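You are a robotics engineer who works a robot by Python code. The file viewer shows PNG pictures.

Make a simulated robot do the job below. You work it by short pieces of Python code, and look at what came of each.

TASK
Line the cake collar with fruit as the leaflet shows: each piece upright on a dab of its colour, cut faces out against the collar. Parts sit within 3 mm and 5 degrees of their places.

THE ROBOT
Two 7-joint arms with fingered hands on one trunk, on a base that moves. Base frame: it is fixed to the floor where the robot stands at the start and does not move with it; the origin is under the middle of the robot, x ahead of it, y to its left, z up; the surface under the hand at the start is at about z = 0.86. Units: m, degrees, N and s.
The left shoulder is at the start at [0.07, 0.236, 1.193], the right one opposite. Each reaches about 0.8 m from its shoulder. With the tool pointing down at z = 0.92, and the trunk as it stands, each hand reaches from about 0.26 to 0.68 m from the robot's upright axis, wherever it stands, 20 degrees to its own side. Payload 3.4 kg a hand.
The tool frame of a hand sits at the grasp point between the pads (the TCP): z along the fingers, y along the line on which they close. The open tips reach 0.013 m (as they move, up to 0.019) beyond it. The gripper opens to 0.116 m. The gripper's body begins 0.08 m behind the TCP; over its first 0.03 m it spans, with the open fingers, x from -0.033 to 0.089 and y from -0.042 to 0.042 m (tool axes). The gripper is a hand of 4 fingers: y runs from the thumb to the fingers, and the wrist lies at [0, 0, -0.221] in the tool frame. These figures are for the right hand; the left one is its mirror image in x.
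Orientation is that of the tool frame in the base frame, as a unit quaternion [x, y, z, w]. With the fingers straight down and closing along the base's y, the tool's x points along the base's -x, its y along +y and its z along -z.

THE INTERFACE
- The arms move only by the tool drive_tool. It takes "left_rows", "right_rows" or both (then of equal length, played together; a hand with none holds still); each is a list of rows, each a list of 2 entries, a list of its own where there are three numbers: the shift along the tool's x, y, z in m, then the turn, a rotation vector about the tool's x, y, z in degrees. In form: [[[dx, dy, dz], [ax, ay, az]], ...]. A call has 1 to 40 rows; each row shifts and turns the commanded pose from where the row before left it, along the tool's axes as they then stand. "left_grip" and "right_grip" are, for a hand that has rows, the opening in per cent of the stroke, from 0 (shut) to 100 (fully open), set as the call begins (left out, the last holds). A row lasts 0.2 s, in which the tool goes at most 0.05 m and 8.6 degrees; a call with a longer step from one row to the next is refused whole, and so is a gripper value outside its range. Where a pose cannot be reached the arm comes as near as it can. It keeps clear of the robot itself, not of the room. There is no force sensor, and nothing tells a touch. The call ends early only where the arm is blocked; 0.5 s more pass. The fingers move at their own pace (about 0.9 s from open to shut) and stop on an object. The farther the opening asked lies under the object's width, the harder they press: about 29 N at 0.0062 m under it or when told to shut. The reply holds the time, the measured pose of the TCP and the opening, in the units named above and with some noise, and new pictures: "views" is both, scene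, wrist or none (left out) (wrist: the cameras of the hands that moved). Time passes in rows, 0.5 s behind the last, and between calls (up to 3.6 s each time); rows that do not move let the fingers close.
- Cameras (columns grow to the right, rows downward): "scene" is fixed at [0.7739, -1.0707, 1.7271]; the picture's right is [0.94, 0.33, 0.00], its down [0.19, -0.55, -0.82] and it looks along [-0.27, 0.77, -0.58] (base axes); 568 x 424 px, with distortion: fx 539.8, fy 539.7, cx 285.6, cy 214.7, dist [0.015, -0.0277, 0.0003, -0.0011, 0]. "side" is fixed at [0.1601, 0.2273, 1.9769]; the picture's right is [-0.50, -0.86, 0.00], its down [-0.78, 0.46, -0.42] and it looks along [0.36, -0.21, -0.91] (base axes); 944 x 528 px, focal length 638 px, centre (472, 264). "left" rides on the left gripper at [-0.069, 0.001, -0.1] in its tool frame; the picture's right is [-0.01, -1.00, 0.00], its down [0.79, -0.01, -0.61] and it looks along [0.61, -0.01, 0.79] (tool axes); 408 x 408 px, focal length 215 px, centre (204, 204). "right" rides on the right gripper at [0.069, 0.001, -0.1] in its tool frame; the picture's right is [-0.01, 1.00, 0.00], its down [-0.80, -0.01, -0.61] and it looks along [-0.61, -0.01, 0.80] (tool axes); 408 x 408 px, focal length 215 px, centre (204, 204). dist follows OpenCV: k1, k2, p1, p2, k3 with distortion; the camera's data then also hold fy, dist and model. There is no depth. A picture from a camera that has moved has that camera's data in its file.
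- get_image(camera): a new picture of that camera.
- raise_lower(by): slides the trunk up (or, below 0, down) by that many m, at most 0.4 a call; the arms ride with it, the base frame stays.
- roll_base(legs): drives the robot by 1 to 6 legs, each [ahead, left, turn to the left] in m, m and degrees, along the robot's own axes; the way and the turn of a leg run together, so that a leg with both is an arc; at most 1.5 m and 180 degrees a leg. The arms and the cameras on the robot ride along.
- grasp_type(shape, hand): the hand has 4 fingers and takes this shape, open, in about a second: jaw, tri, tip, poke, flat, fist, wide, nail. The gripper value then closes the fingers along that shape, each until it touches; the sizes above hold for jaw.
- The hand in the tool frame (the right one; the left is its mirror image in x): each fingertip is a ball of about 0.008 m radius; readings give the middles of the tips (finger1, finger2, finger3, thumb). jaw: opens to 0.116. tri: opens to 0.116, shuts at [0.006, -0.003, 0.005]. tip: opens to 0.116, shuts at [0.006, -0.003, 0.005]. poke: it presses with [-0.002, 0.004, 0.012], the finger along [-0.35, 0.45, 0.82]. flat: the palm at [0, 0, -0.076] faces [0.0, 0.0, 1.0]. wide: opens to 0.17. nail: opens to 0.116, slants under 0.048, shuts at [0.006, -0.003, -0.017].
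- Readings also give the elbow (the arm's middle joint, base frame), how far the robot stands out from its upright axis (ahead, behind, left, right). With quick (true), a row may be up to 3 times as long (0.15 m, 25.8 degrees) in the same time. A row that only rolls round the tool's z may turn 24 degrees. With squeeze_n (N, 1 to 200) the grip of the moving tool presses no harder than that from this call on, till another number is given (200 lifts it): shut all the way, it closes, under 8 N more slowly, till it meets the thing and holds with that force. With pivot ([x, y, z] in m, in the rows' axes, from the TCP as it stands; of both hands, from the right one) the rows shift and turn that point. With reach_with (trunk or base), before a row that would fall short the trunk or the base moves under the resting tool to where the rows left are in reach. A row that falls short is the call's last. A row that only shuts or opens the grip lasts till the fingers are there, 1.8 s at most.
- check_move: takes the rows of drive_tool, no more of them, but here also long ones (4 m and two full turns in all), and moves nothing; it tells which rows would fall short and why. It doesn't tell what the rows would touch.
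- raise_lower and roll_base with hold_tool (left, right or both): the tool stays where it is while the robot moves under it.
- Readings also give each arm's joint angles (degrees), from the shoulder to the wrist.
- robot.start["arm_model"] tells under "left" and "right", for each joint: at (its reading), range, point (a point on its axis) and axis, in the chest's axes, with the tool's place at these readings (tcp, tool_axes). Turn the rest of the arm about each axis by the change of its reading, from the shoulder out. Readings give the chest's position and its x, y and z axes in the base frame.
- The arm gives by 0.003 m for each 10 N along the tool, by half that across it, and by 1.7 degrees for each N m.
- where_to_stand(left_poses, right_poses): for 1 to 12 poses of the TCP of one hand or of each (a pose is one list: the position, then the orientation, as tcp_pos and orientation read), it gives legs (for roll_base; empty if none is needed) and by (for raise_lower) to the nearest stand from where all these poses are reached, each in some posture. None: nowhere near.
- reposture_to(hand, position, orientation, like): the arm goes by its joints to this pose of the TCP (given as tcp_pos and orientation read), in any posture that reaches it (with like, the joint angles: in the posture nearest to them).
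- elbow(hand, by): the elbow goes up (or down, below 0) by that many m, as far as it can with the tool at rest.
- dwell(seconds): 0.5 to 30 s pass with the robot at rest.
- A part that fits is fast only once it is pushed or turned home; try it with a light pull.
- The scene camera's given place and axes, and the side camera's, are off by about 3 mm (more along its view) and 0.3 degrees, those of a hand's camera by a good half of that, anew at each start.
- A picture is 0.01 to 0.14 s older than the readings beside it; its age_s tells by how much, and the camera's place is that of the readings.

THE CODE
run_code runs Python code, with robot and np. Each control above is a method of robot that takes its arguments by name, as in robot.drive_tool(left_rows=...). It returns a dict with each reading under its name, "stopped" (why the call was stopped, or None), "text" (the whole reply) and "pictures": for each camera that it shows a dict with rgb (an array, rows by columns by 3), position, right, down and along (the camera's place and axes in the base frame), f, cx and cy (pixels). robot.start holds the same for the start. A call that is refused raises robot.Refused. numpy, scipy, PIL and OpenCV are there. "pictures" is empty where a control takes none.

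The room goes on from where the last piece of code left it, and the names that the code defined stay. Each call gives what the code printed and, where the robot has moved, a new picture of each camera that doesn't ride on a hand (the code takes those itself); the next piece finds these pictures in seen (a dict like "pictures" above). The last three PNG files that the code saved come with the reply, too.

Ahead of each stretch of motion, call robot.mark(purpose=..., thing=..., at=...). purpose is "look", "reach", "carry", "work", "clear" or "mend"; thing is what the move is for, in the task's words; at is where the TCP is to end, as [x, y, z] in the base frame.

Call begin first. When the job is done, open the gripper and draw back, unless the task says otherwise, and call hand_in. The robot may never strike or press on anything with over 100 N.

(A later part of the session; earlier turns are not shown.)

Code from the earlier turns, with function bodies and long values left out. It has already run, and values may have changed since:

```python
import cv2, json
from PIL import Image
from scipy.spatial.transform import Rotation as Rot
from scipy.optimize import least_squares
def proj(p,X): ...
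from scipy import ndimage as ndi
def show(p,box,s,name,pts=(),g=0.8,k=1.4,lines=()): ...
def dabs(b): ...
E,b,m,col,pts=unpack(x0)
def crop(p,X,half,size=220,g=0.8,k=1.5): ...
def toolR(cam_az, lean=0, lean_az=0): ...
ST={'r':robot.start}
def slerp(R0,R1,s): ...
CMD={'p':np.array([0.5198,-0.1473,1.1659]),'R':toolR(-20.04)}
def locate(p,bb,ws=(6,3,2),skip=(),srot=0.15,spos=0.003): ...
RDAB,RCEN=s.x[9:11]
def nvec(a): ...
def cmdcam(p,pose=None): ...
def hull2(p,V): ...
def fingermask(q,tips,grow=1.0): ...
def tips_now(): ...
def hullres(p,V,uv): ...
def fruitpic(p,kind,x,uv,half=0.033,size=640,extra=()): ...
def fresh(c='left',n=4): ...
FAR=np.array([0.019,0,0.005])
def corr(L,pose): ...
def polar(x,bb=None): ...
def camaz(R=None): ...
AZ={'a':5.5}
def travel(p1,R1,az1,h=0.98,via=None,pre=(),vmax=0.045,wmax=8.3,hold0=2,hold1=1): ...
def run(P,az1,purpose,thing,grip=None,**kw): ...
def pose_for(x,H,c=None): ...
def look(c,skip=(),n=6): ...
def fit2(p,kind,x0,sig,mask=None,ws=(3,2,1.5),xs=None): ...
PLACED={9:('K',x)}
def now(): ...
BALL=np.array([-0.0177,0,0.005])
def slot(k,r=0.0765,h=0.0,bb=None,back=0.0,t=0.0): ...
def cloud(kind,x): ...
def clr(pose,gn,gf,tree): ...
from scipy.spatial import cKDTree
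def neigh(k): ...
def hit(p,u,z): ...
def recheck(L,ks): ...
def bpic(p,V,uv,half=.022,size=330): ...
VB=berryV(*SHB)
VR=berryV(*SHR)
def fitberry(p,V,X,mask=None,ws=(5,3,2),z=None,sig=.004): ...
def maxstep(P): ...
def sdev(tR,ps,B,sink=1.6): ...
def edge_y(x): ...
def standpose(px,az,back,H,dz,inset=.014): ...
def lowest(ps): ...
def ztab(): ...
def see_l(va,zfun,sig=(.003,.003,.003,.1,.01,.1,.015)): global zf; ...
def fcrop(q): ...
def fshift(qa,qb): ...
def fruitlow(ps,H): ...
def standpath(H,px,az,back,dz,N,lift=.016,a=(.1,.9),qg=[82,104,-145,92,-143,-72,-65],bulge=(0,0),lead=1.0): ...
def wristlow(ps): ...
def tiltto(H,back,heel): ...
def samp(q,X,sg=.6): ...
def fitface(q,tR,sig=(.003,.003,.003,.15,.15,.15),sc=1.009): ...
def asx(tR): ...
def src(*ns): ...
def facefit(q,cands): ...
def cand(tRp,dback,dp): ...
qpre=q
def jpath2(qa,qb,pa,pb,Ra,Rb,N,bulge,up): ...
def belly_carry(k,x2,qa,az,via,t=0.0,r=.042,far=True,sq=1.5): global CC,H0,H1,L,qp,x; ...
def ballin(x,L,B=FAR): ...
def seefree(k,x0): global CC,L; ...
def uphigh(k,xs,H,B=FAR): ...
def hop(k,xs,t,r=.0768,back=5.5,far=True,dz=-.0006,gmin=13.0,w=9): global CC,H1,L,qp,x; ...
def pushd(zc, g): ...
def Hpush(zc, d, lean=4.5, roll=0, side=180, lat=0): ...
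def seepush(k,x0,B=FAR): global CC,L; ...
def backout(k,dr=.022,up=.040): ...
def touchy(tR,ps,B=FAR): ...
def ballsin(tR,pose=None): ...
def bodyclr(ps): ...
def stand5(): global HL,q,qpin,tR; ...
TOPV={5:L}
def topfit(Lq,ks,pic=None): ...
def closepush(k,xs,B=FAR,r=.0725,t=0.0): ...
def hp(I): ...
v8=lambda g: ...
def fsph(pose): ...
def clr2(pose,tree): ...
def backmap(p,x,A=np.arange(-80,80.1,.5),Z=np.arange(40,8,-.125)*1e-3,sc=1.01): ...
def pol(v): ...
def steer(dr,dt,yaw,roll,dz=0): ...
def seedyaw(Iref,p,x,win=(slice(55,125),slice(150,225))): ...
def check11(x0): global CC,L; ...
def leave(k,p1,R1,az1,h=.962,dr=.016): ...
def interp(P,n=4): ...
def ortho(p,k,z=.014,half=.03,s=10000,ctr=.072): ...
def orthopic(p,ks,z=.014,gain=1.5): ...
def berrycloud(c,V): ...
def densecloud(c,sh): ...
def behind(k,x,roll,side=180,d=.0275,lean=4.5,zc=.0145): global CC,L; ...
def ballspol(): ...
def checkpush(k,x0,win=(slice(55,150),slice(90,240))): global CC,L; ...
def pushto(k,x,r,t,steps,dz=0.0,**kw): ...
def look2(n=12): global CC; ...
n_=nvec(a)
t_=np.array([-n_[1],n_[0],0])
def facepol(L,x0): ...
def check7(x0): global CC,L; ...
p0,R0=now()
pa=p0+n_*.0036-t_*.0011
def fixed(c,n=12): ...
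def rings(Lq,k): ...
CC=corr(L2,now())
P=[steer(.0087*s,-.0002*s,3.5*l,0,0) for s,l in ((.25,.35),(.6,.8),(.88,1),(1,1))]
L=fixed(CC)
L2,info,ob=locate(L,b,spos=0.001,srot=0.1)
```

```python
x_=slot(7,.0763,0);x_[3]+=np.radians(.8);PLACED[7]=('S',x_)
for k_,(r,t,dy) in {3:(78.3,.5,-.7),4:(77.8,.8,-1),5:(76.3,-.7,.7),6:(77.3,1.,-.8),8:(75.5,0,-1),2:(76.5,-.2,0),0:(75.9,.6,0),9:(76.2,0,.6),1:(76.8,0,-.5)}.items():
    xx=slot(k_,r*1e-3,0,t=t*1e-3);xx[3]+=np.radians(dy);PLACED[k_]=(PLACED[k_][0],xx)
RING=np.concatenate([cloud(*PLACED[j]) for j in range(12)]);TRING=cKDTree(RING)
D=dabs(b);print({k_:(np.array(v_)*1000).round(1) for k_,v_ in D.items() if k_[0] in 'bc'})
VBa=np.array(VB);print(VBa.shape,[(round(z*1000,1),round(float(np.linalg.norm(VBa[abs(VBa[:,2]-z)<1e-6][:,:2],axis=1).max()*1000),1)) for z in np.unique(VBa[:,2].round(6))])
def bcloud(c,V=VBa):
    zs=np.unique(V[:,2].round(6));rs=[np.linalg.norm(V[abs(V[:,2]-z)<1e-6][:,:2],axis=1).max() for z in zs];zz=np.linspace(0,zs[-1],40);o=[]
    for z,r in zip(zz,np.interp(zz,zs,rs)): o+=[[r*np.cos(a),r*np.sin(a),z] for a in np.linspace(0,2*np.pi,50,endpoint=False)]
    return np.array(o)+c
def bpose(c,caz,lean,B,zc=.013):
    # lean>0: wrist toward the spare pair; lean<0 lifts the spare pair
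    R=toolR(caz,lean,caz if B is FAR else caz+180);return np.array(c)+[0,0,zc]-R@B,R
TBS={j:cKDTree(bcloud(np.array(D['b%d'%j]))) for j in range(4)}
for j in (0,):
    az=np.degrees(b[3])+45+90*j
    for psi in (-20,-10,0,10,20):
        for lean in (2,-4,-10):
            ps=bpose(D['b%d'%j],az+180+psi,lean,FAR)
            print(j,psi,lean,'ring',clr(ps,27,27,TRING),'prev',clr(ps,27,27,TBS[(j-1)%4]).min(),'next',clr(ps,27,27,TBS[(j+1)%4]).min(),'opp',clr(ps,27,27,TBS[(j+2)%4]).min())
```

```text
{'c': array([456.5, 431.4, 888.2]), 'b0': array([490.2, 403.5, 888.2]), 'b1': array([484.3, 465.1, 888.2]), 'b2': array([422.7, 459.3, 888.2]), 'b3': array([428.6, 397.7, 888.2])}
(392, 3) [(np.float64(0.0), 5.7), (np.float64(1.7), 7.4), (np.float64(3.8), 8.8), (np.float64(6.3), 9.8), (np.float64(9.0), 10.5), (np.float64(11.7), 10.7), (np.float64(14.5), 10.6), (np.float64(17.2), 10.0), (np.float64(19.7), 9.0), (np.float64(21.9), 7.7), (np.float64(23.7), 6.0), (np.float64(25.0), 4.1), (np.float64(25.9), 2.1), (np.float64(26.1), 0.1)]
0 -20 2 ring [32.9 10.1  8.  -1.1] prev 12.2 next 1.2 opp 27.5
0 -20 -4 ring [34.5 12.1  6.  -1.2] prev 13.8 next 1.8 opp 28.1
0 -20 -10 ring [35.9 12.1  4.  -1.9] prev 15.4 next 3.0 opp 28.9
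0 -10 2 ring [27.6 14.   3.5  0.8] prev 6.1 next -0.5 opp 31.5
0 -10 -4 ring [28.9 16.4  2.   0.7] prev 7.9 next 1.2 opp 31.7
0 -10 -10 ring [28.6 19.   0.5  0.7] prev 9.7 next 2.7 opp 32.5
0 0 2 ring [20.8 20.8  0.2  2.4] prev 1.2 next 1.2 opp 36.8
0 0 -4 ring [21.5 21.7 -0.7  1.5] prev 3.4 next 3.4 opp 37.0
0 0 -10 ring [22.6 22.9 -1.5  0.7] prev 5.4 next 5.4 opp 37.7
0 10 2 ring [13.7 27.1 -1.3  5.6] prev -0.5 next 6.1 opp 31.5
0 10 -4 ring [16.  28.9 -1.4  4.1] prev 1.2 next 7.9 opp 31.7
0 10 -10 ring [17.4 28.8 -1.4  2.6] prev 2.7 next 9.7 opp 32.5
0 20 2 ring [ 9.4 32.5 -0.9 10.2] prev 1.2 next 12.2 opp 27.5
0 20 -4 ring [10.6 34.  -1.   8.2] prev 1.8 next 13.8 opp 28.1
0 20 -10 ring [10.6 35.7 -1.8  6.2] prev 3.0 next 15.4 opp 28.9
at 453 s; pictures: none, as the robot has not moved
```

```python
sd=robot.get_image(camera='side')['pictures']['side'];sd=dict(sd)
for k_ in ('position','right','down','along'): sd[k_]=np.array(sd[k_])
print('leaflet foot',hit(sd,np.array([380,288.]),.86),hit(sd,np.array([188,434.]),.86),'top if z=1.1',hit(sd,np.array([302,158.]),1.10))
BP={0:FAR,2:BALL,1:BALL,3:FAR}
def btarget(j,r=.0433,h=0.0):
    az=b[3]+np.radians(45+90*j);return np.r_[b[:3]]+r*nvec(az)+[0,0,h]
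def bcaz(j): return (np.degrees(b[3])+45+90*j+(180 if BP[j] is FAR else 0))%360
for j,leans,oth in ((0,(3,5),()),(2,(3,5),(0,)),(1,(0,-2,-4),(0,2)),(3,(0,-2,-4),(0,1,2))):
    for lean in leans:
        s='b%d caz %.0f lean %d '%(j,bcaz(j),lean)
        for psi in (-6,-3,0,3,6):
            ps=bpose(btarget(j,.0428),bcaz(j)+psi,lean,BP[j],.0138)
            s+='| %d: %.1f %.1f '%(psi,clr(ps,26,26,TRING).min(),min([clr(ps,26,26,TBS[o]).min() for o in oth]+[99]))
        print(s)
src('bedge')
```

```text
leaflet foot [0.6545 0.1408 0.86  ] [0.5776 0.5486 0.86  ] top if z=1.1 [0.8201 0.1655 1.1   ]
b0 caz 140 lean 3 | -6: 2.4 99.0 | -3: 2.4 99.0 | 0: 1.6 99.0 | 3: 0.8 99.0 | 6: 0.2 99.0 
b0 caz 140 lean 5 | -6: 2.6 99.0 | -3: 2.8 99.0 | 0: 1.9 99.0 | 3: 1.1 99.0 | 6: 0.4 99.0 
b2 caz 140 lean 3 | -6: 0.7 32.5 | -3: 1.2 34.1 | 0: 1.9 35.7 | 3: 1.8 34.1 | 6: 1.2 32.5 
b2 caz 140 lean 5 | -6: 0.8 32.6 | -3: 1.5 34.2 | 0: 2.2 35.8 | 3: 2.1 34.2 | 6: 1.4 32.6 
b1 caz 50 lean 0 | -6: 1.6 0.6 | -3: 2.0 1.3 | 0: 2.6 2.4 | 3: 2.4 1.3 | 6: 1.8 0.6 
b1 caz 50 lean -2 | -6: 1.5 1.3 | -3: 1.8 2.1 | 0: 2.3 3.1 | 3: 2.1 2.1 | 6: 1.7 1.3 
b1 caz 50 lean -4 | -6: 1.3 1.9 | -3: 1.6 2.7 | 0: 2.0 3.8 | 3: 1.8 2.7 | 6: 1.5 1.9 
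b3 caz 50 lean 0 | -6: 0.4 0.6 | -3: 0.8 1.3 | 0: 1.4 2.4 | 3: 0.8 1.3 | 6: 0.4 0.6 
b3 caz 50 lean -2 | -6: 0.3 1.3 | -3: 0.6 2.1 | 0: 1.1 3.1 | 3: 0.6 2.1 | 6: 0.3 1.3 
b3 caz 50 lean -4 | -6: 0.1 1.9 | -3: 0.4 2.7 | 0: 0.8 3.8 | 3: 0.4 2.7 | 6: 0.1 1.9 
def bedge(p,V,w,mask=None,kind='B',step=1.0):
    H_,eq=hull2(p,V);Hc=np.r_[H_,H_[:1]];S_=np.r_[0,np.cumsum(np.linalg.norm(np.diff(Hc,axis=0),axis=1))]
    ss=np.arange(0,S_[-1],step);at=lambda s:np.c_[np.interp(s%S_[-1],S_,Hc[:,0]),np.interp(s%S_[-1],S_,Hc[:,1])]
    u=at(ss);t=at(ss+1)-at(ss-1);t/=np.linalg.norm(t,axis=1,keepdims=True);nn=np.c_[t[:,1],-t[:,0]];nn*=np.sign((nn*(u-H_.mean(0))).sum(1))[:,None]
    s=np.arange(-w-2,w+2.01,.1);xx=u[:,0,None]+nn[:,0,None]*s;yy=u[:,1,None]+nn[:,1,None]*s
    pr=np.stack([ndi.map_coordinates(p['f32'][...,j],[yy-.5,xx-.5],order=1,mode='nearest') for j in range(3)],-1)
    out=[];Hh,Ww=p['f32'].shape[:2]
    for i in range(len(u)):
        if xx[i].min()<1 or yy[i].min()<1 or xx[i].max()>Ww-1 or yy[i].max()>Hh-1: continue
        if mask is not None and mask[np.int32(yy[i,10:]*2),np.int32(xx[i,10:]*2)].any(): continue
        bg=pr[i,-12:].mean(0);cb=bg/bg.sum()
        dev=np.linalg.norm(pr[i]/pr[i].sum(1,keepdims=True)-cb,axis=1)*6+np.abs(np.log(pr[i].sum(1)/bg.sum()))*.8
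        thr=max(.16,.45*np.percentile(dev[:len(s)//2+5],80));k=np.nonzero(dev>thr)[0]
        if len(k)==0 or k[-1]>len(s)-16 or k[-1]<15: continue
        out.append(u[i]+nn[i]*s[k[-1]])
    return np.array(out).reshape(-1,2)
at 453 s; pictures: none, as the robot has not moved
```

```python
p0,R0=now();Rv=toolR(125)
P=[(p0-n_*.005+[0,0,.0005],R0),(p0-n_*.015+[0,0,.012],R0),(p0-n_*.025+[0,0,.036],slerp(R0,Rv,.5)),(p0-n_*.034+[0,0,.054],Rv),(p0-n_*.038+[0,0,.058],Rv)]
run(P,125,'clear','strawberry')
CC=(np.array([-.001,-.0003,.0037]),CC[1]);OSK=tuple('o%d'%i for i in range(12))
def lookb(skip=(),n=10,zp=.0037):
    global CC
    A=fresh('left',n);pose=now();c0=CC[0].copy();c0[2]=zp;g=cmdcam(A,(pose[0]+c0,CC[1]@pose[1]))
    L,info,ob=locate(g,b,spos=np.array([.002,.002,.0005]) if VEC else .0015,srot=0.12,skip=OSK+tuple(skip),ws=(6,3,2));CC=corr(L,pose)
    print('corr',(CC[0]*1000).round(1),np.degrees(Rot.from_matrix(CC[1]).as_rotvec()).round(2),'rms %.2f'%info['rms'],[k_ for k_,_ in ob]);return L
VEC=False;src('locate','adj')
L=lookb();TOPV['a']=L;recheck(L,list(range(12)))
Image.fromarray(show(L,(0,0,408,408),2.2,None)).save('a.png');Image.fromarray(orthopic(L,(8,7,6))).save('b.png')
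```

```text
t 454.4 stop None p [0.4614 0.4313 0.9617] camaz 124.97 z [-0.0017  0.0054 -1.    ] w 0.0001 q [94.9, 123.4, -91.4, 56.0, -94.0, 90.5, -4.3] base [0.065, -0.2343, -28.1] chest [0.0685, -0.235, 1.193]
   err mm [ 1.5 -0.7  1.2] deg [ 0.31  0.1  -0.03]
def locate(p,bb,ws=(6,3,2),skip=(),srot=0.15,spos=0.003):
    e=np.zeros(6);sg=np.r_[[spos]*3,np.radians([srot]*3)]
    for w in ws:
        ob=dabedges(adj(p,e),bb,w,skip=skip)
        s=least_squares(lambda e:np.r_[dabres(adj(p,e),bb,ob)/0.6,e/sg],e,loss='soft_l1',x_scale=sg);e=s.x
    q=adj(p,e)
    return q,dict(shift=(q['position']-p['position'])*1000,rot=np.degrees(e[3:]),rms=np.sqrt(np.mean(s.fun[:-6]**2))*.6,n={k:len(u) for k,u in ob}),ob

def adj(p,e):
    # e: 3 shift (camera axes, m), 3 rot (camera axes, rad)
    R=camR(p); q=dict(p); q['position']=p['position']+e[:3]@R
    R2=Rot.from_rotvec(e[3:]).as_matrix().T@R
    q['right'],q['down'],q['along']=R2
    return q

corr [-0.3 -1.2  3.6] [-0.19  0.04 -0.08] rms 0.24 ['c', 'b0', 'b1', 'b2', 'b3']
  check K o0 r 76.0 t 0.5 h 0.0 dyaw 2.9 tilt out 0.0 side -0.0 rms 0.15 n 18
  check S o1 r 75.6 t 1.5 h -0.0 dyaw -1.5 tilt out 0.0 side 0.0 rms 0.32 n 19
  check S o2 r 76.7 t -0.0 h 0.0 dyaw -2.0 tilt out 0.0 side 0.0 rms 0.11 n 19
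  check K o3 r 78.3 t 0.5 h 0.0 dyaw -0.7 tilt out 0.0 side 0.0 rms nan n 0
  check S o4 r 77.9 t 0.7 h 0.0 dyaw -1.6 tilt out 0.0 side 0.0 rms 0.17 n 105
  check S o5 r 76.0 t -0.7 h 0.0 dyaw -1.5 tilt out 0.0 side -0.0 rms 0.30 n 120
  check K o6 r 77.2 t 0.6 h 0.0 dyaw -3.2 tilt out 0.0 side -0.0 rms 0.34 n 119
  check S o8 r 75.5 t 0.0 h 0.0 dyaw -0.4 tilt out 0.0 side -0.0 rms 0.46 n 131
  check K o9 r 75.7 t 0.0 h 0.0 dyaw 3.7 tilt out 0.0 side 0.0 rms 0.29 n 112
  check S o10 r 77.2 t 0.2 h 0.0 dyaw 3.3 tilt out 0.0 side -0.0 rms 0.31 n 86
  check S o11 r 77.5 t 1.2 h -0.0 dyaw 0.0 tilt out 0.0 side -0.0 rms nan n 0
at 455 s; pictures: scene, side, a.png, b.png
```

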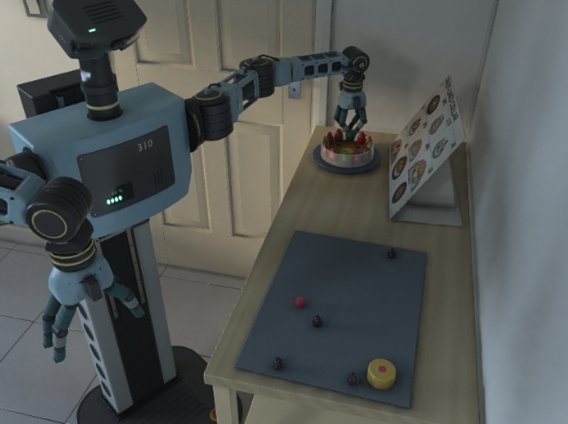

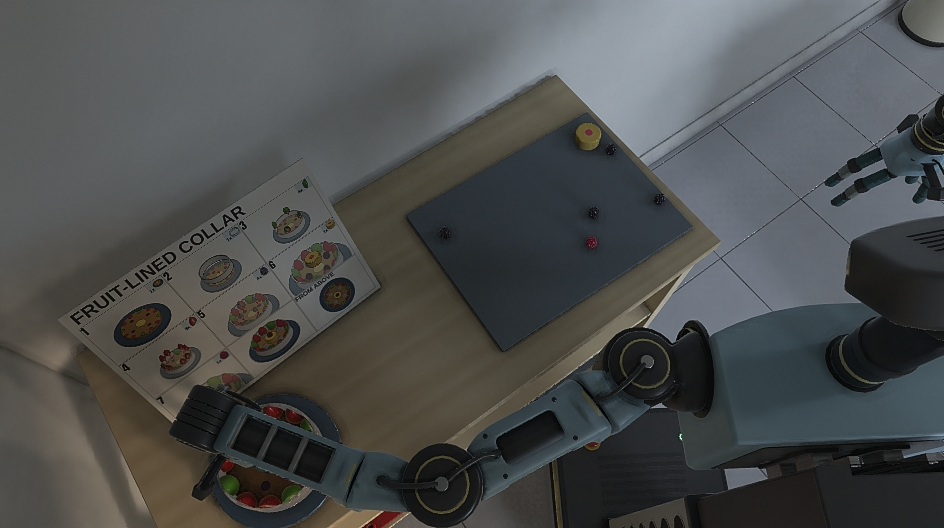

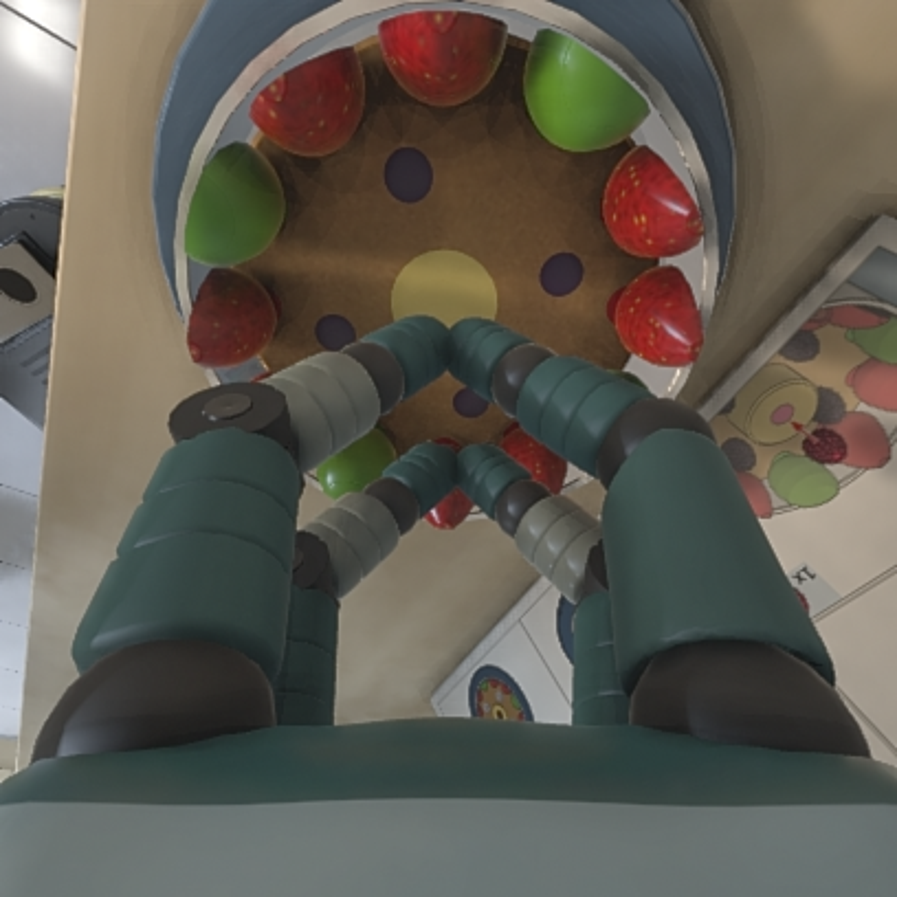

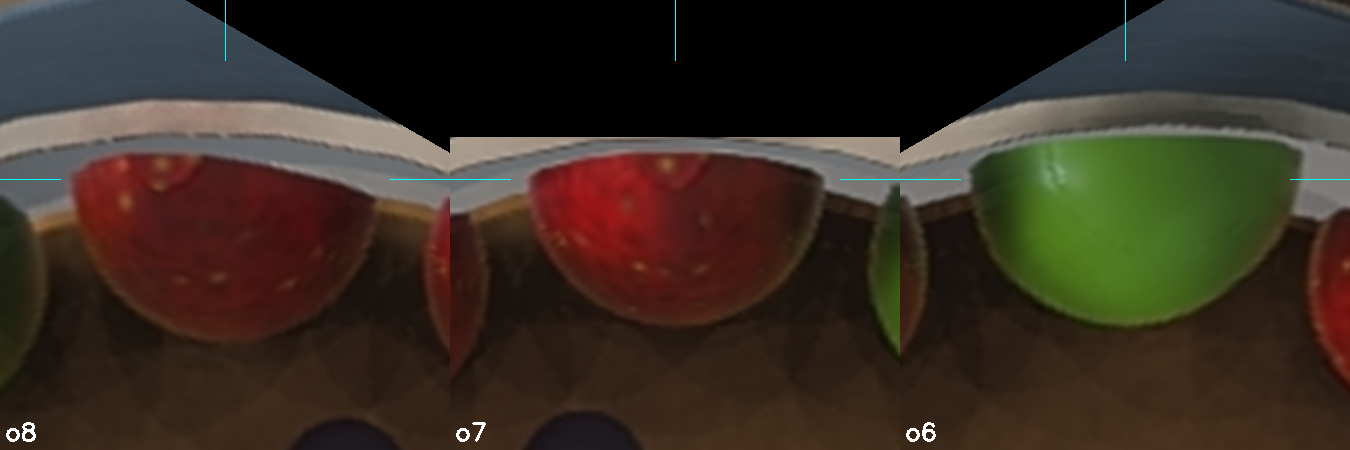

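```python
k=8;a=b[3]+np.radians(30*k);n_=nvec(a);t_=np.array([-n_[1],n_[0],0]);x8=slot(8,.0753,0)
for ro in (-2,-3,-4): print(ro,clr2(pose_for(slot(8,.0770),Hpush(.0145,.0228,4.5,ro,0,-.0008)),neigh(8)))
p1,R1=pose_for(x8,Hpush(.0143,.0280,4.5,-3,0,-.0008),CC);p0,R0=now();P=[]
for s,f_,l in ((.2,.06,.25),(.45,.25,.52),(.7,.52,.79),(.88,.8,1),(.97,.96,1),(1,1,1)):
    P.append((p0+(p1-p0)*[s,s,f_],slerp(R0,R1,l)))
print(maxstep(P),[float(clr2((p+CC[0],R),TRING).min()) for p,R in interp(P,2)])
run(P,camaz(R1)%360,'reach','strawberry')
L=lookb();print(ballspol());Image.fromarray(rings(L,8)).save('a.png');Image.fromarray(show(L,(0,0,408,408),2,None)).save('c.png')
```

```text
-2 [ 2.3  3.4 29.7 21.9]
-3 [ 2.8  3.  29.9 21.3]
-4 [ 3.2  2.6 30.1 20.6]
(np.float64(0.017610286948900614), np.float64(8.336159536906969)) [50.2, 48.3, 41.8, 35.6, 28.5, 21.9, 16.2, 11.3, 8.9, 6.5, 5.8, 5.1]
t 458.4 stop None p [0.4303 0.4453 0.9041] camaz 155.16 z [-0.0892 -0.0152 -0.9959] w 0.0001 q [101.9, 120.4, -104.8, 45.8, -94.4, 86.9, 19.8] base [0.065, -0.2343, -28.1] chest [0.0696, -0.2355, 1.197]
   err mm [-0.3 -0.4  1.6] deg [-0.03 -0.22 -0.14]
corr [-2.9 -0.7  4.6] [-0.18  0.05 -0.11] rms 0.31 ['c', 'b0']
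(array([51. ,  6.6, 15.9]), array([50.5, -6.3, 15.5]))
at 459 s; pictures: scene, side, a.png, c.png
```

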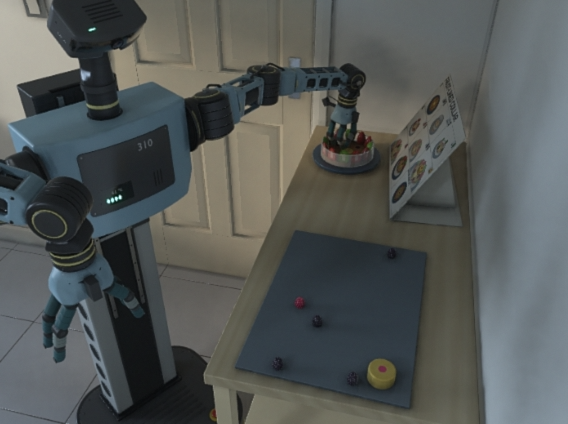

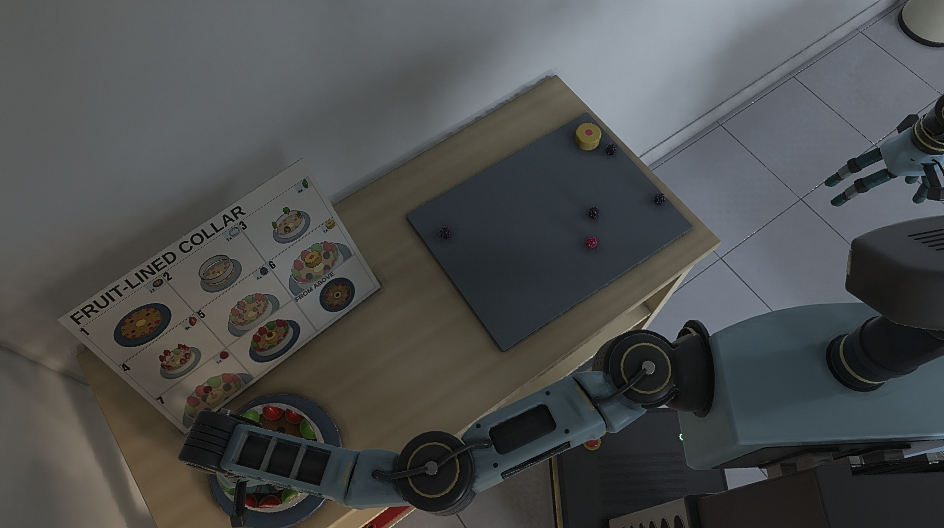

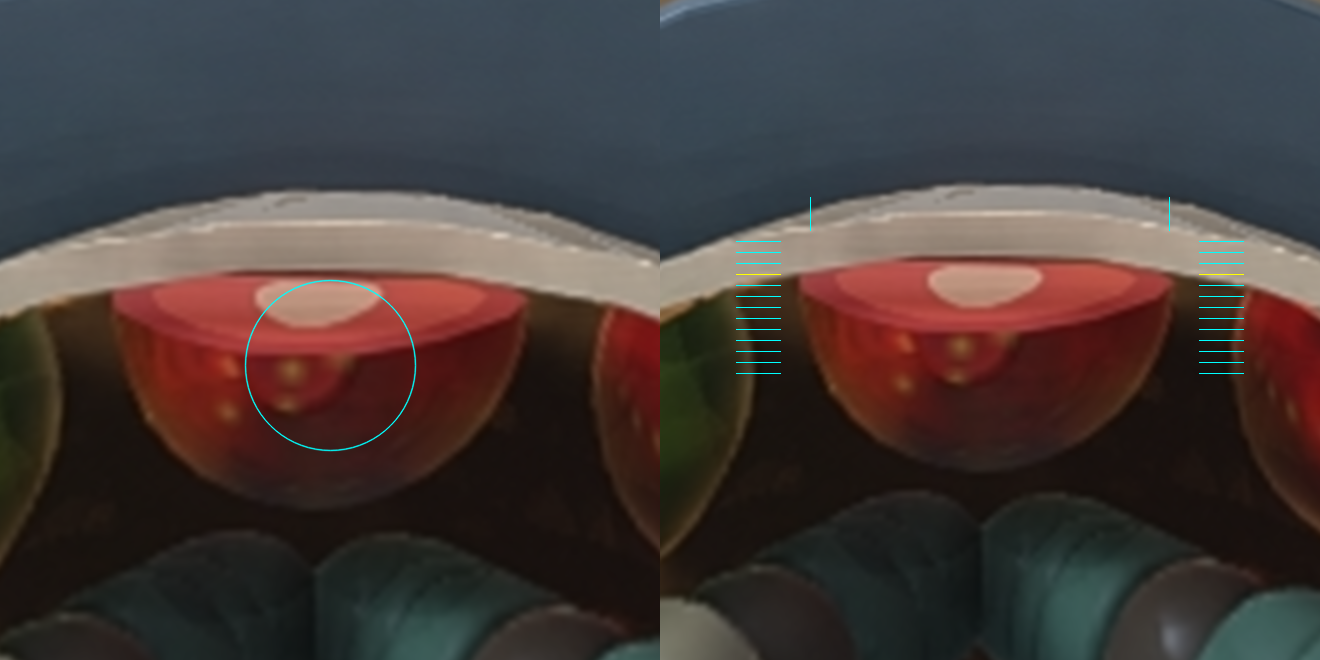

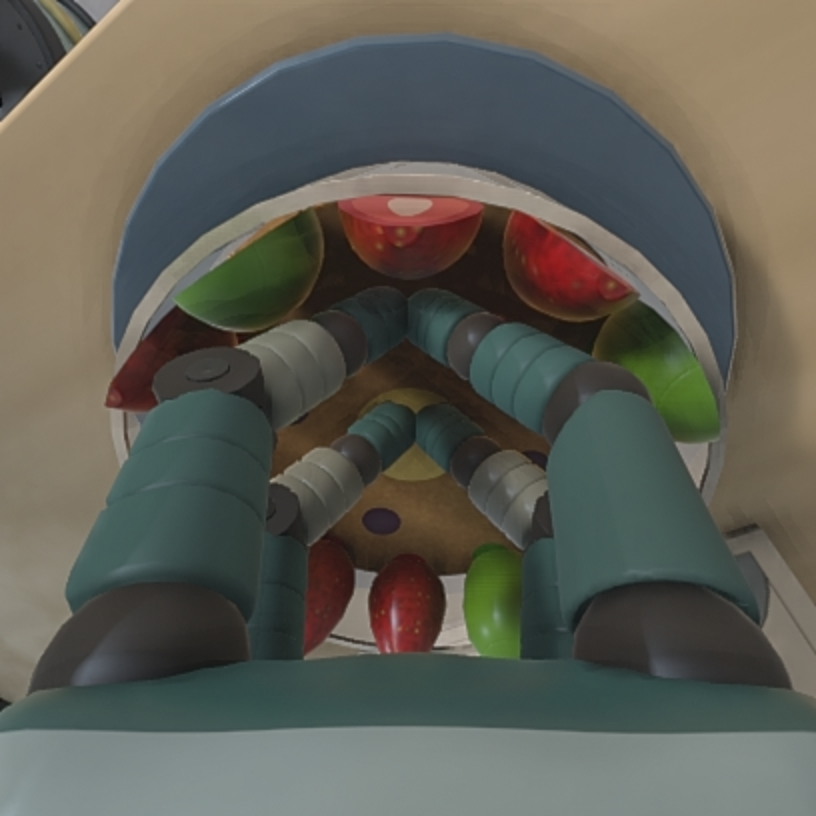

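```python
L8a=L;p0,R0=now()
run([(p0+n_*s+[0,0,-.0005],R0) for s in (.0025,.0042,.0053)],AZ['a'],'work','strawberry')
L=lookb();print(ballspol());Image.fromarray(rings(L,8)).save('a.png');Image.fromarray(np.vstack([orthopic(L8a,(9,8,7)),orthopic(L,(9,8,7))])).save('b.png')
```

```text
t 461.8 stop None p [0.4266 0.4473 0.9032] camaz 155.16 z [-0.0892 -0.0152 -0.9959] w 0.0001 q [101.7, 120.8, -104.6, 45.5, -94.3, 86.8, 19.1] base [0.065, -0.2343, -28.1] chest [0.0696, -0.2355, 1.197]
   err mm [ 0.9 -0.6  1.2] deg [-0.03 -0.22 -0.14]
corr [-3.2 -0.2  5.9] [-0.17  0.04 -0.11] rms 0.43 ['c', 'b0']
(array([56.8,  6.2, 16.7]), array([56.3, -6.7, 16.3]))
at 462 s; pictures: scene, side, a.png, b.png
```

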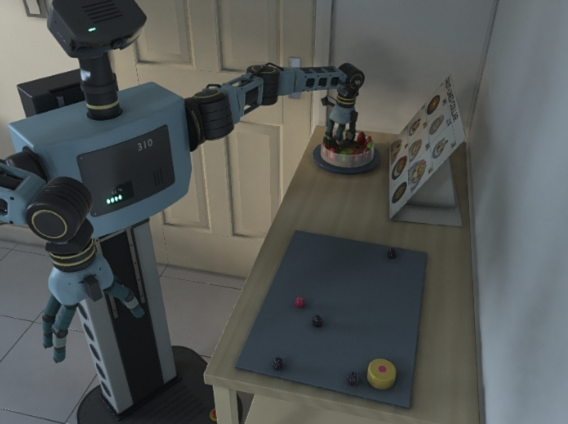

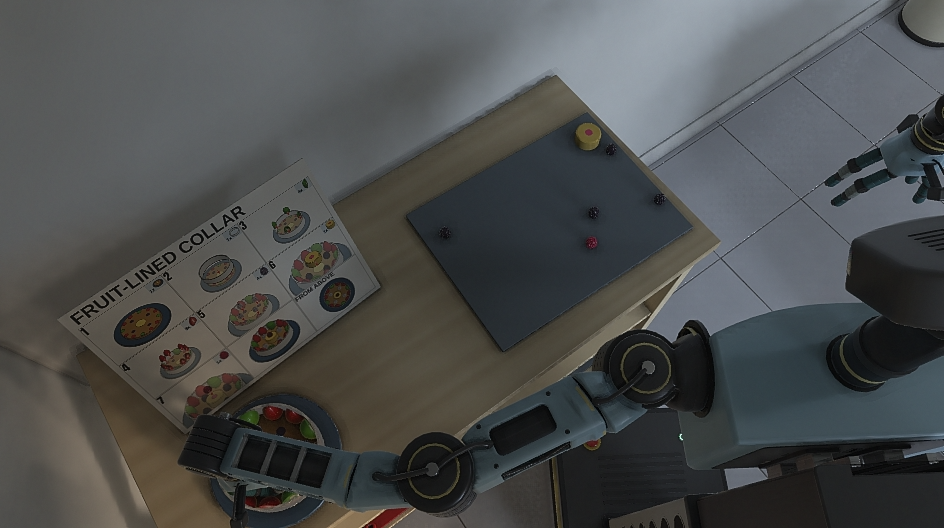

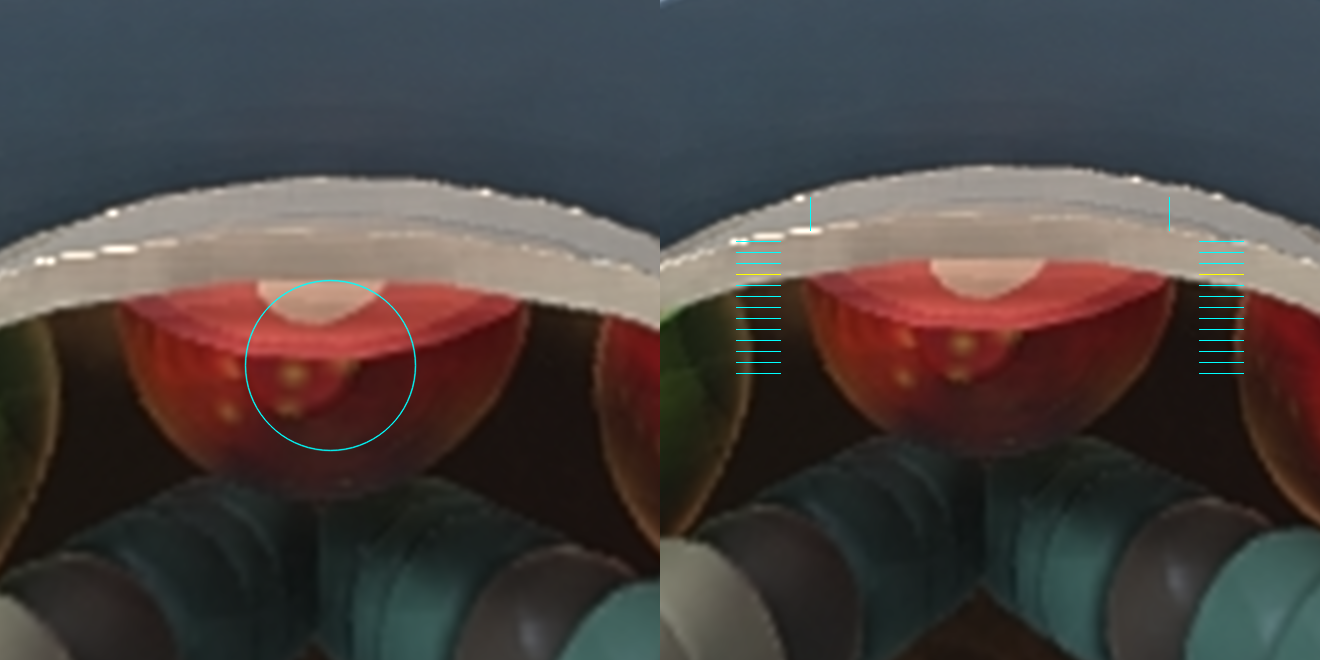

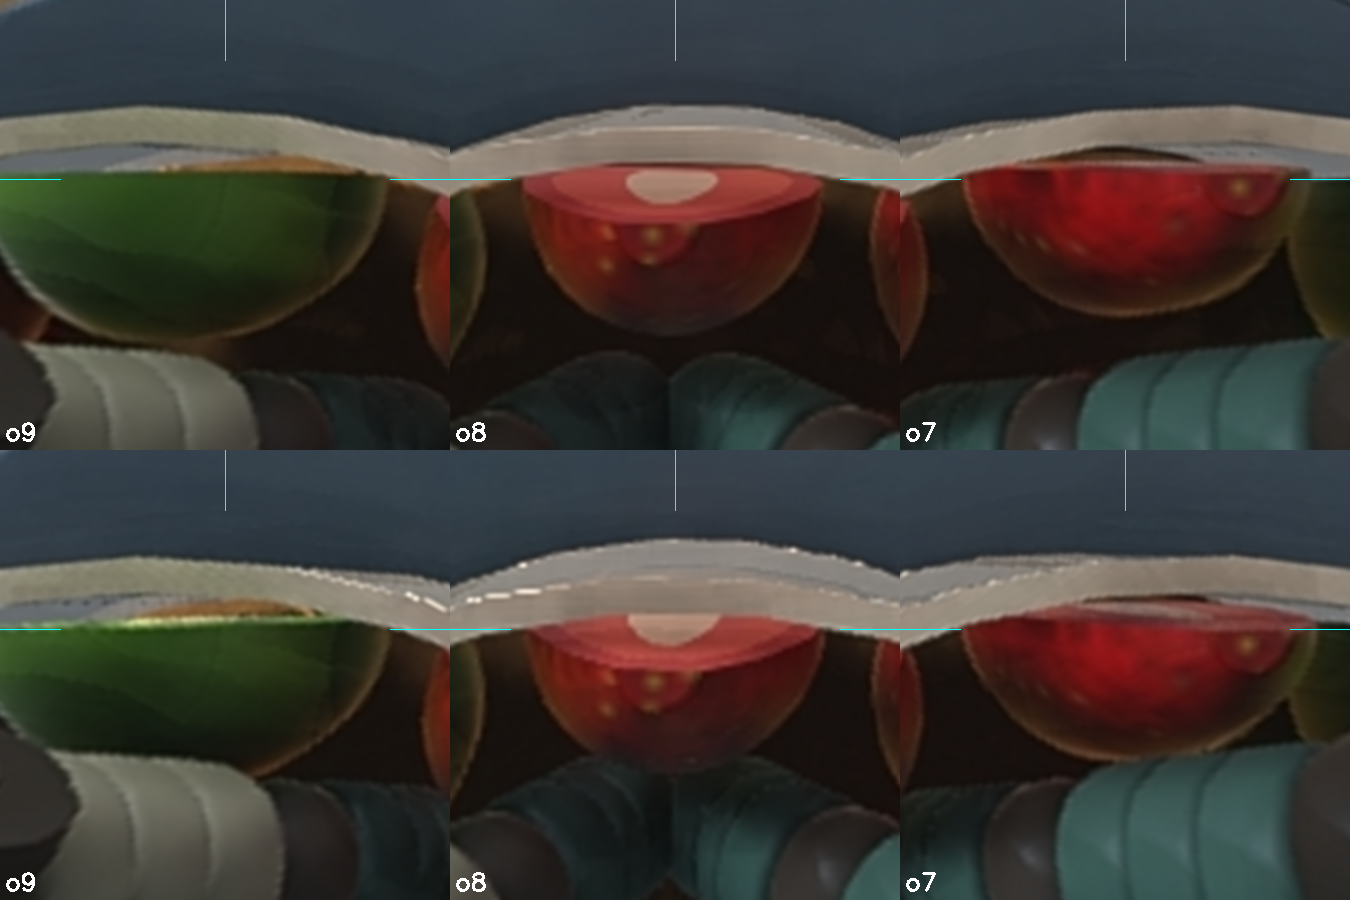

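```python
xx=slot(8,.0761,0,t=.0002);xx[3]-=np.radians(.8);PLACED[8]=('S',xx)
RING=np.concatenate([cloud(*PLACED[j]) for j in range(12)]);TRING=cKDTree(RING)
CC=(np.array([-.001,-.0005,.0037]),CC[1]);p0,R0=now();Rv=toolR(146)
P=[(p0-n_*.005+[0,0,.0005],R0),(p0-n_*.015+[0,0,.012],R0),(p0-n_*.025+[0,0,.036],slerp(R0,Rv,.45)),(p0-n_*.034+[0,-.004,.054],slerp(R0,Rv,.85)),(p0-n_*.038+[0,-.008,.058],Rv)]
run(P,146,'clear','strawberry',show_=False)
L=lookb();recheck(L,[6,7,8,9,10]);Image.fromarray(orthopic(L,(9,8,7))).save('b.png')
def seeb(X,V=VBa,ws=(6,3,2),z=None):
    q=cmdcam(fresh('left',8));m=fingermask(q,tips_now(),1);z=.8679-.3*(ST['p'][2]-CMD['p'][2]) if z is None else z
    x,r_,u=fitberry(q,V,X,m,ws=ws,z=z);print('berry',(x*1000).round(1),'med %.2f'%r_,len(u))
    Image.fromarray(np.hstack([bpic(q,V,x,u),show(q,(0,0,408,408),1.5,None)])).save('a.png');return x,q
def bpic(q,V,x,u,half=.025):
    im,tf=crop(q,x+[0,0,.012],half,612);im=np.ascontiguousarray(np.uint8(255*(im/255.)**.75));cv2.polylines(im,[np.int32(tf(hull2(q,V+x)[0]))],True,(255,255,0),1,cv2.LINE_AA)
    for q_ in tf(u) if len(u) else []: cv2.circle(im,(int(q_[0]),int(q_[1])),1,(255,0,255),-1)
    return im
X0=np.r_[pts['B0'][:2],.8679];p1,R1=bpose(X0+[0,0,.030],108,4,FAR,.0133)
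P=travel(p1,R1,108,h=.962,via=[(.575,.07,.955)],hold0=0,hold1=1,vmax=.049);print(len(P),[(p*1000).round(0).tolist() for p,_ in P])
run(P,108,'reach','blackberry',grip=32,squeeze_n=2)
xb,q=seeb(X0)
```

```text
corr [-2.  -0.7  3.1] [-0.22  0.04 -0.02] rms 0.25 ['c', 'b0', 'b1', 'b2', 'b3']
  check K o6 r 77.2 t 0.4 h 0.0 dyaw -3.2 tilt out 0.0 side -0.0 rms 0.27 n 118
  check S o7 r 76.9 t -0.2 h 0.0 dyaw 3.7 tilt out 0.0 side 0.0 rms 0.26 n 104
  check K o9 r 75.8 t 0.3 h 0.0 dyaw 3.1 tilt out 0.0 side 0.0 rms 0.36 n 133
  check S o10 r 77.3 t -0.1 h 0.0 dyaw 0.9 tilt out 0.0 side 0.0 rms 0.29 n 122
14 [[462.0, 417.0, 961.0], [470.0, 395.0, 961.0], [482.0, 357.0, 961.0], [497.0, 311.0, 960.0], [512.0, 266.0, 959.0], [526.0, 220.0, 958.0], [541.0, 175.0, 957.0], [557.0, 129.0, 956.0], [578.0, 86.0, 956.0], [607.0, 49.0, 957.0], [645.0, 20.0, 959.0], [675.0, -1.0, 946.0], [677.0, -2.0, 923.0], [677.0, -2.0, 915.0]]
t 469.0 stop None p [ 0.6795 -0.0034  0.9151] camaz 107.90 z [ 0.0245 -0.0648 -0.9976] w 0.0302 q [92.3, 86.4, -101.7, 92.9, -88.0, 77.2, 52.1] base [0.0649, -0.2343, -28.1] chest [0.0699, -0.2361, 1.1926]
   err mm [ 2.3 -0.9  0.2] deg [ 0.09 -0.18 -0.08]
berry [682.9 -17.9 867.8] med 0.58 99
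at 469 s; pictures: scene, side, b.png, a.png
```

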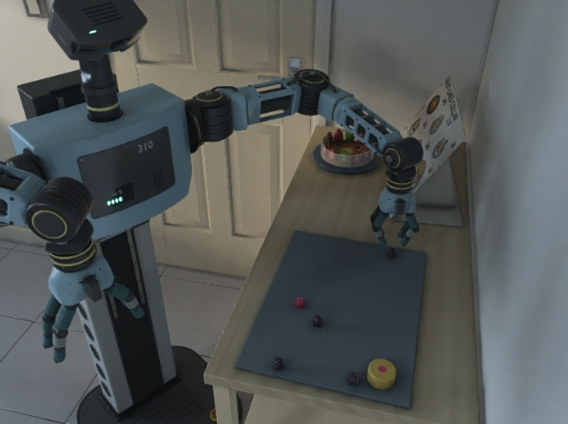

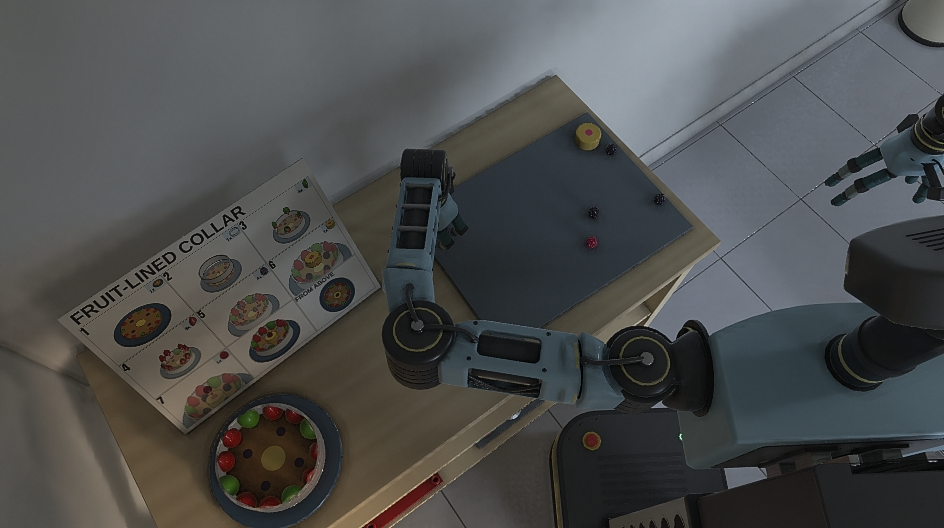

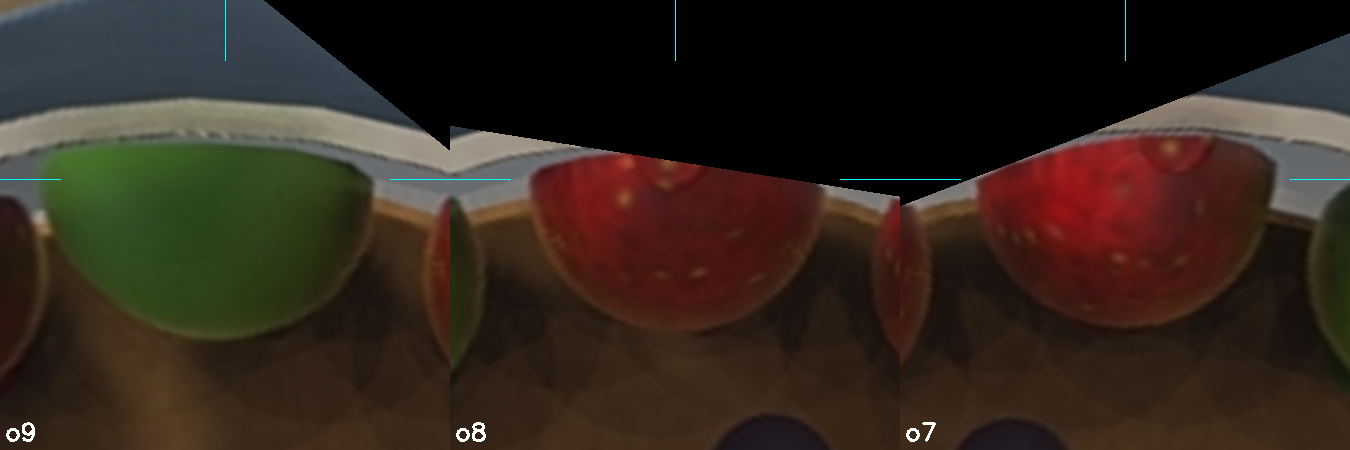

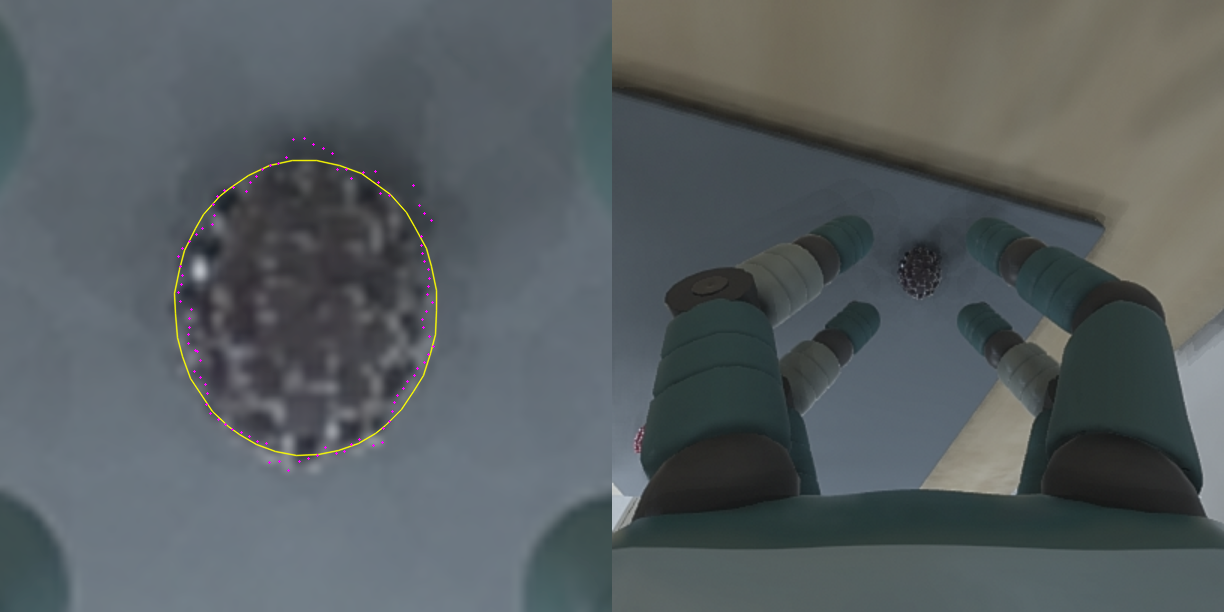

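```python
def sideview(p,c,V,half=.02,s=11000):
    c=np.array(c);d=c+[0,0,.012]-p['position'];print('elev %.0f dist %.0f'%(np.degrees(np.arcsin(-d[2]/np.linalg.norm(d))),np.linalg.norm(d)*1000));d/=np.linalg.norm(d);e1=np.cross(d,[0,0,1]);e1/=np.linalg.norm(e1);e2=np.cross(e1,d)
    g=np.arange(-half,half,1/s)+.5/s;uu,vv=np.meshgrid(g,-g);P_=c+[0,0,.012]+uu[...,None]*e1+vv[...,None]*e2;u=proj(p,P_.reshape(-1,3))
    I=np.stack([ndi.map_coordinates(p['f32'][...,j],[u[:,1]-.5,u[:,0]-.5],order=3) for j in range(3)],-1).reshape(uu.shape+(3,));I=np.ascontiguousarray(np.uint8(255*(I.clip(0,255)/255)**.7))
    W=V+c-p['position'];dist=(c+[0,0,.012]-p['position'])@d;W=W/(W@d)[:,None]*dist;w=np.c_[(W@e1+half)*s,(half-W@e2)*s]
    cv2.polylines(I,[cv2.convexHull(np.int32(w))],True,(255,255,0),1,cv2.LINE_AA);return I
VRa=np.array(VR)
Image.fromarray(np.hstack([sideview(qpre,(.684,-.0195,.8677),VBa),sideview(qpre,(.574,-.2975,.8677),VBa),sideview(qpre,(.522,-.2555,.8677),VRa)])).save('a.png')
Image.fromarray(np.hstack([sideview(qpin,(.574,-.2975,.8677),VBa),sideview(qpin,(.522,-.2555,.8677),VRa),sideview(q,xb,VBa)])).save('b.png')
```

```text
elev 23 dist 220
elev 13 dist 400
elev 14 dist 355
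elev 74 dist 107
elev 47 dist 140
elev 55 dist 156
at 469 s; pictures: a.png, b.png
```

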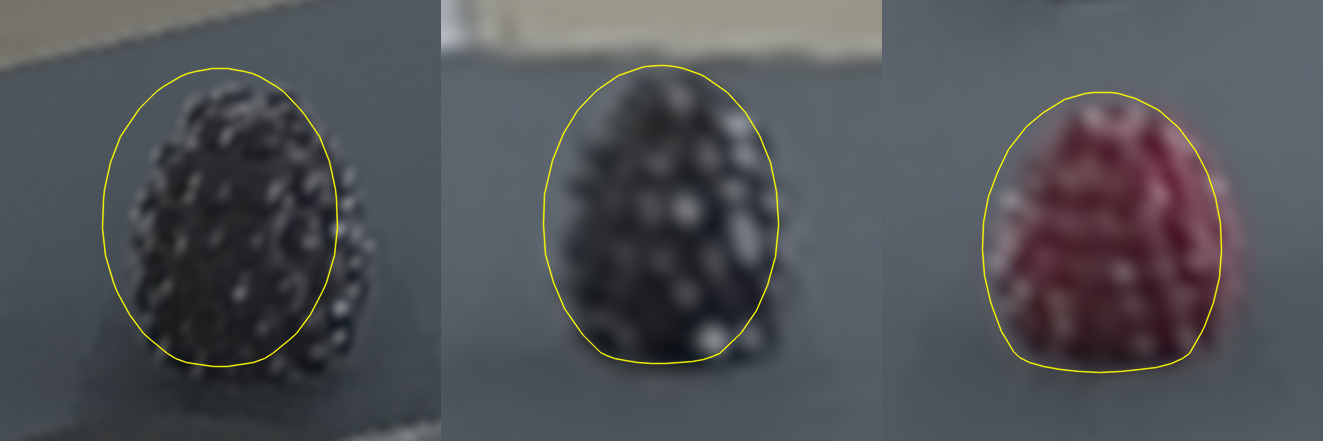

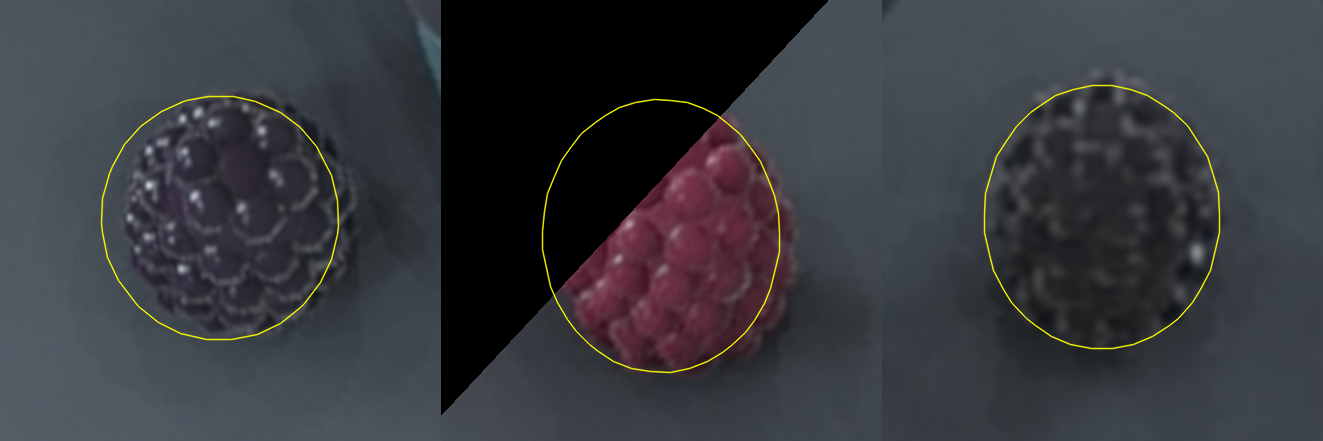

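```python
def lat(z,r): return np.array([[ri*np.cos(a)*1e-3,ri*np.sin(a)*1e-3,zi*1e-3] for zi,ri in zip(z,r) for a in np.linspace(0,2*np.pi,36,endpoint=False)])
VBa=lat([0,3,7,11,15,19,23,26],[8.3,9.8,10.4,10.2,9.3,7.9,5.7,2.8]);VRa=lat([0,3,7,11,15,19,22,23.7],[9,10.4,11,10.7,9.5,7.5,5,2.5])
def cedge(p,V,w,mask=None,step=1.0,minc=.012):
    H_,eq=hull2(p,V);Hc=np.r_[H_,H_[:1]];S_=np.r_[0,np.cumsum(np.linalg.norm(np.diff(Hc,axis=0),axis=1))]
    ss=np.arange(0,S_[-1],step);at=lambda s:np.c_[np.interp(s%S_[-1],S_,Hc[:,0]),np.interp(s%S_[-1],S_,Hc[:,1])]
    u=at(ss);t=at(ss+1.5)-at(ss-1.5);t/=np.linalg.norm(t,axis=1,keepdims=True);nn=np.c_[t[:,1],-t[:,0]];nn*=np.sign((nn*(u-H_.mean(0))).sum(1))[:,None]
    s=np.arange(-w-2,w+2.01,.1);xx=u[:,0,None]+nn[:,0,None]*s;yy=u[:,1,None]+nn[:,1,None]*s
    pr=np.stack([ndi.map_coordinates(p['f32'][...,j],[yy-.5,xx-.5],order=1,mode='nearest') for j in range(3)],-1);pr=ndi.uniform_filter1d(pr,3,axis=0,mode='wrap')
    ch=pr/(pr.sum(2,keepdims=True)+1);out=[]
    for i in range(len(u)):
        if min(xx[i].min(),yy[i].min())<1 or max(xx[i].max(),yy[i].max())>407: continue
        if mask is not None and mask[np.int32(yy[i,12:]*2),np.int32(xx[i,12:]*2)].any(): continue
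        a_,b_=ch[i,:18].mean(0),ch[i,-14:].mean(0);d=a_-b_
        if np.linalg.norm(d)<minc: continue
        f=(ch[i]-b_)@d/(d@d);cs=np.cumsum(f.clip(0,1)-.5);j=cs.argmax()
        if 18<j<len(s)-15: out.append(u[i]+nn[i]*s[j])
    return np.array(out).reshape(-1,2)
def fitb(p,V,X,mask=None,ws=(5,3,2),sig=(.004,.004,.0001)):
    x0=np.array(X[:3],float);x=x0.copy();sig=np.array(sig)
    for w in ws:
        u=cedge(p,V+x,w,mask)
        if len(u)<6: return x,9,u
        s=least_squares(lambda y:np.r_[hullres(p,V+x0+y[:3]*sig,u)/.6-y[3],y[:3],y[3]*1.5],np.r_[(x-x0)/sig,0],loss='soft_l1');x=x0+s.x[:3]*sig
    return x,np.median(abs(hullres(p,V+x,u))),u
m=fingermask(q,tips_now(),1);xb,r_,u=fitb(q,VBa,xb,m);print(xb,r_,len(u))
x1,r1,u1=fitb(qpin,VBa,(.574,-.2975,.8677),None,ws=(7,4,2));print(x1,r1,len(u1))
x2,r2,u2=fitb(qpre,VBa,(.682,-.0195,.8677),None,ws=(6,3,2),sig=(.004,.004,.001));x3,r3,u3=fitb(qpre,VRa,(.521,-.2555,.8677),None,ws=(3,2),sig=(.004,.004,.001))
Image.fromarray(np.hstack([bpic(q,VBa,xb,u),bpic(qpin,VBa,x1,u1)])).save('a.png');Image.fromarray(np.hstack([sideview(qpre,x2,VBa),sideview(qpre,x3,VRa)])).save('b.png')
```

```text
[ 0.6839 -0.0203  0.8678] 0.44690342454626375 96
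[ 0.5745 -0.2957  0.8677] 0.8078076296014132 158
elev 23 dist 223
elev 14 dist 355
at 469 s; pictures: a.png, b.png
```

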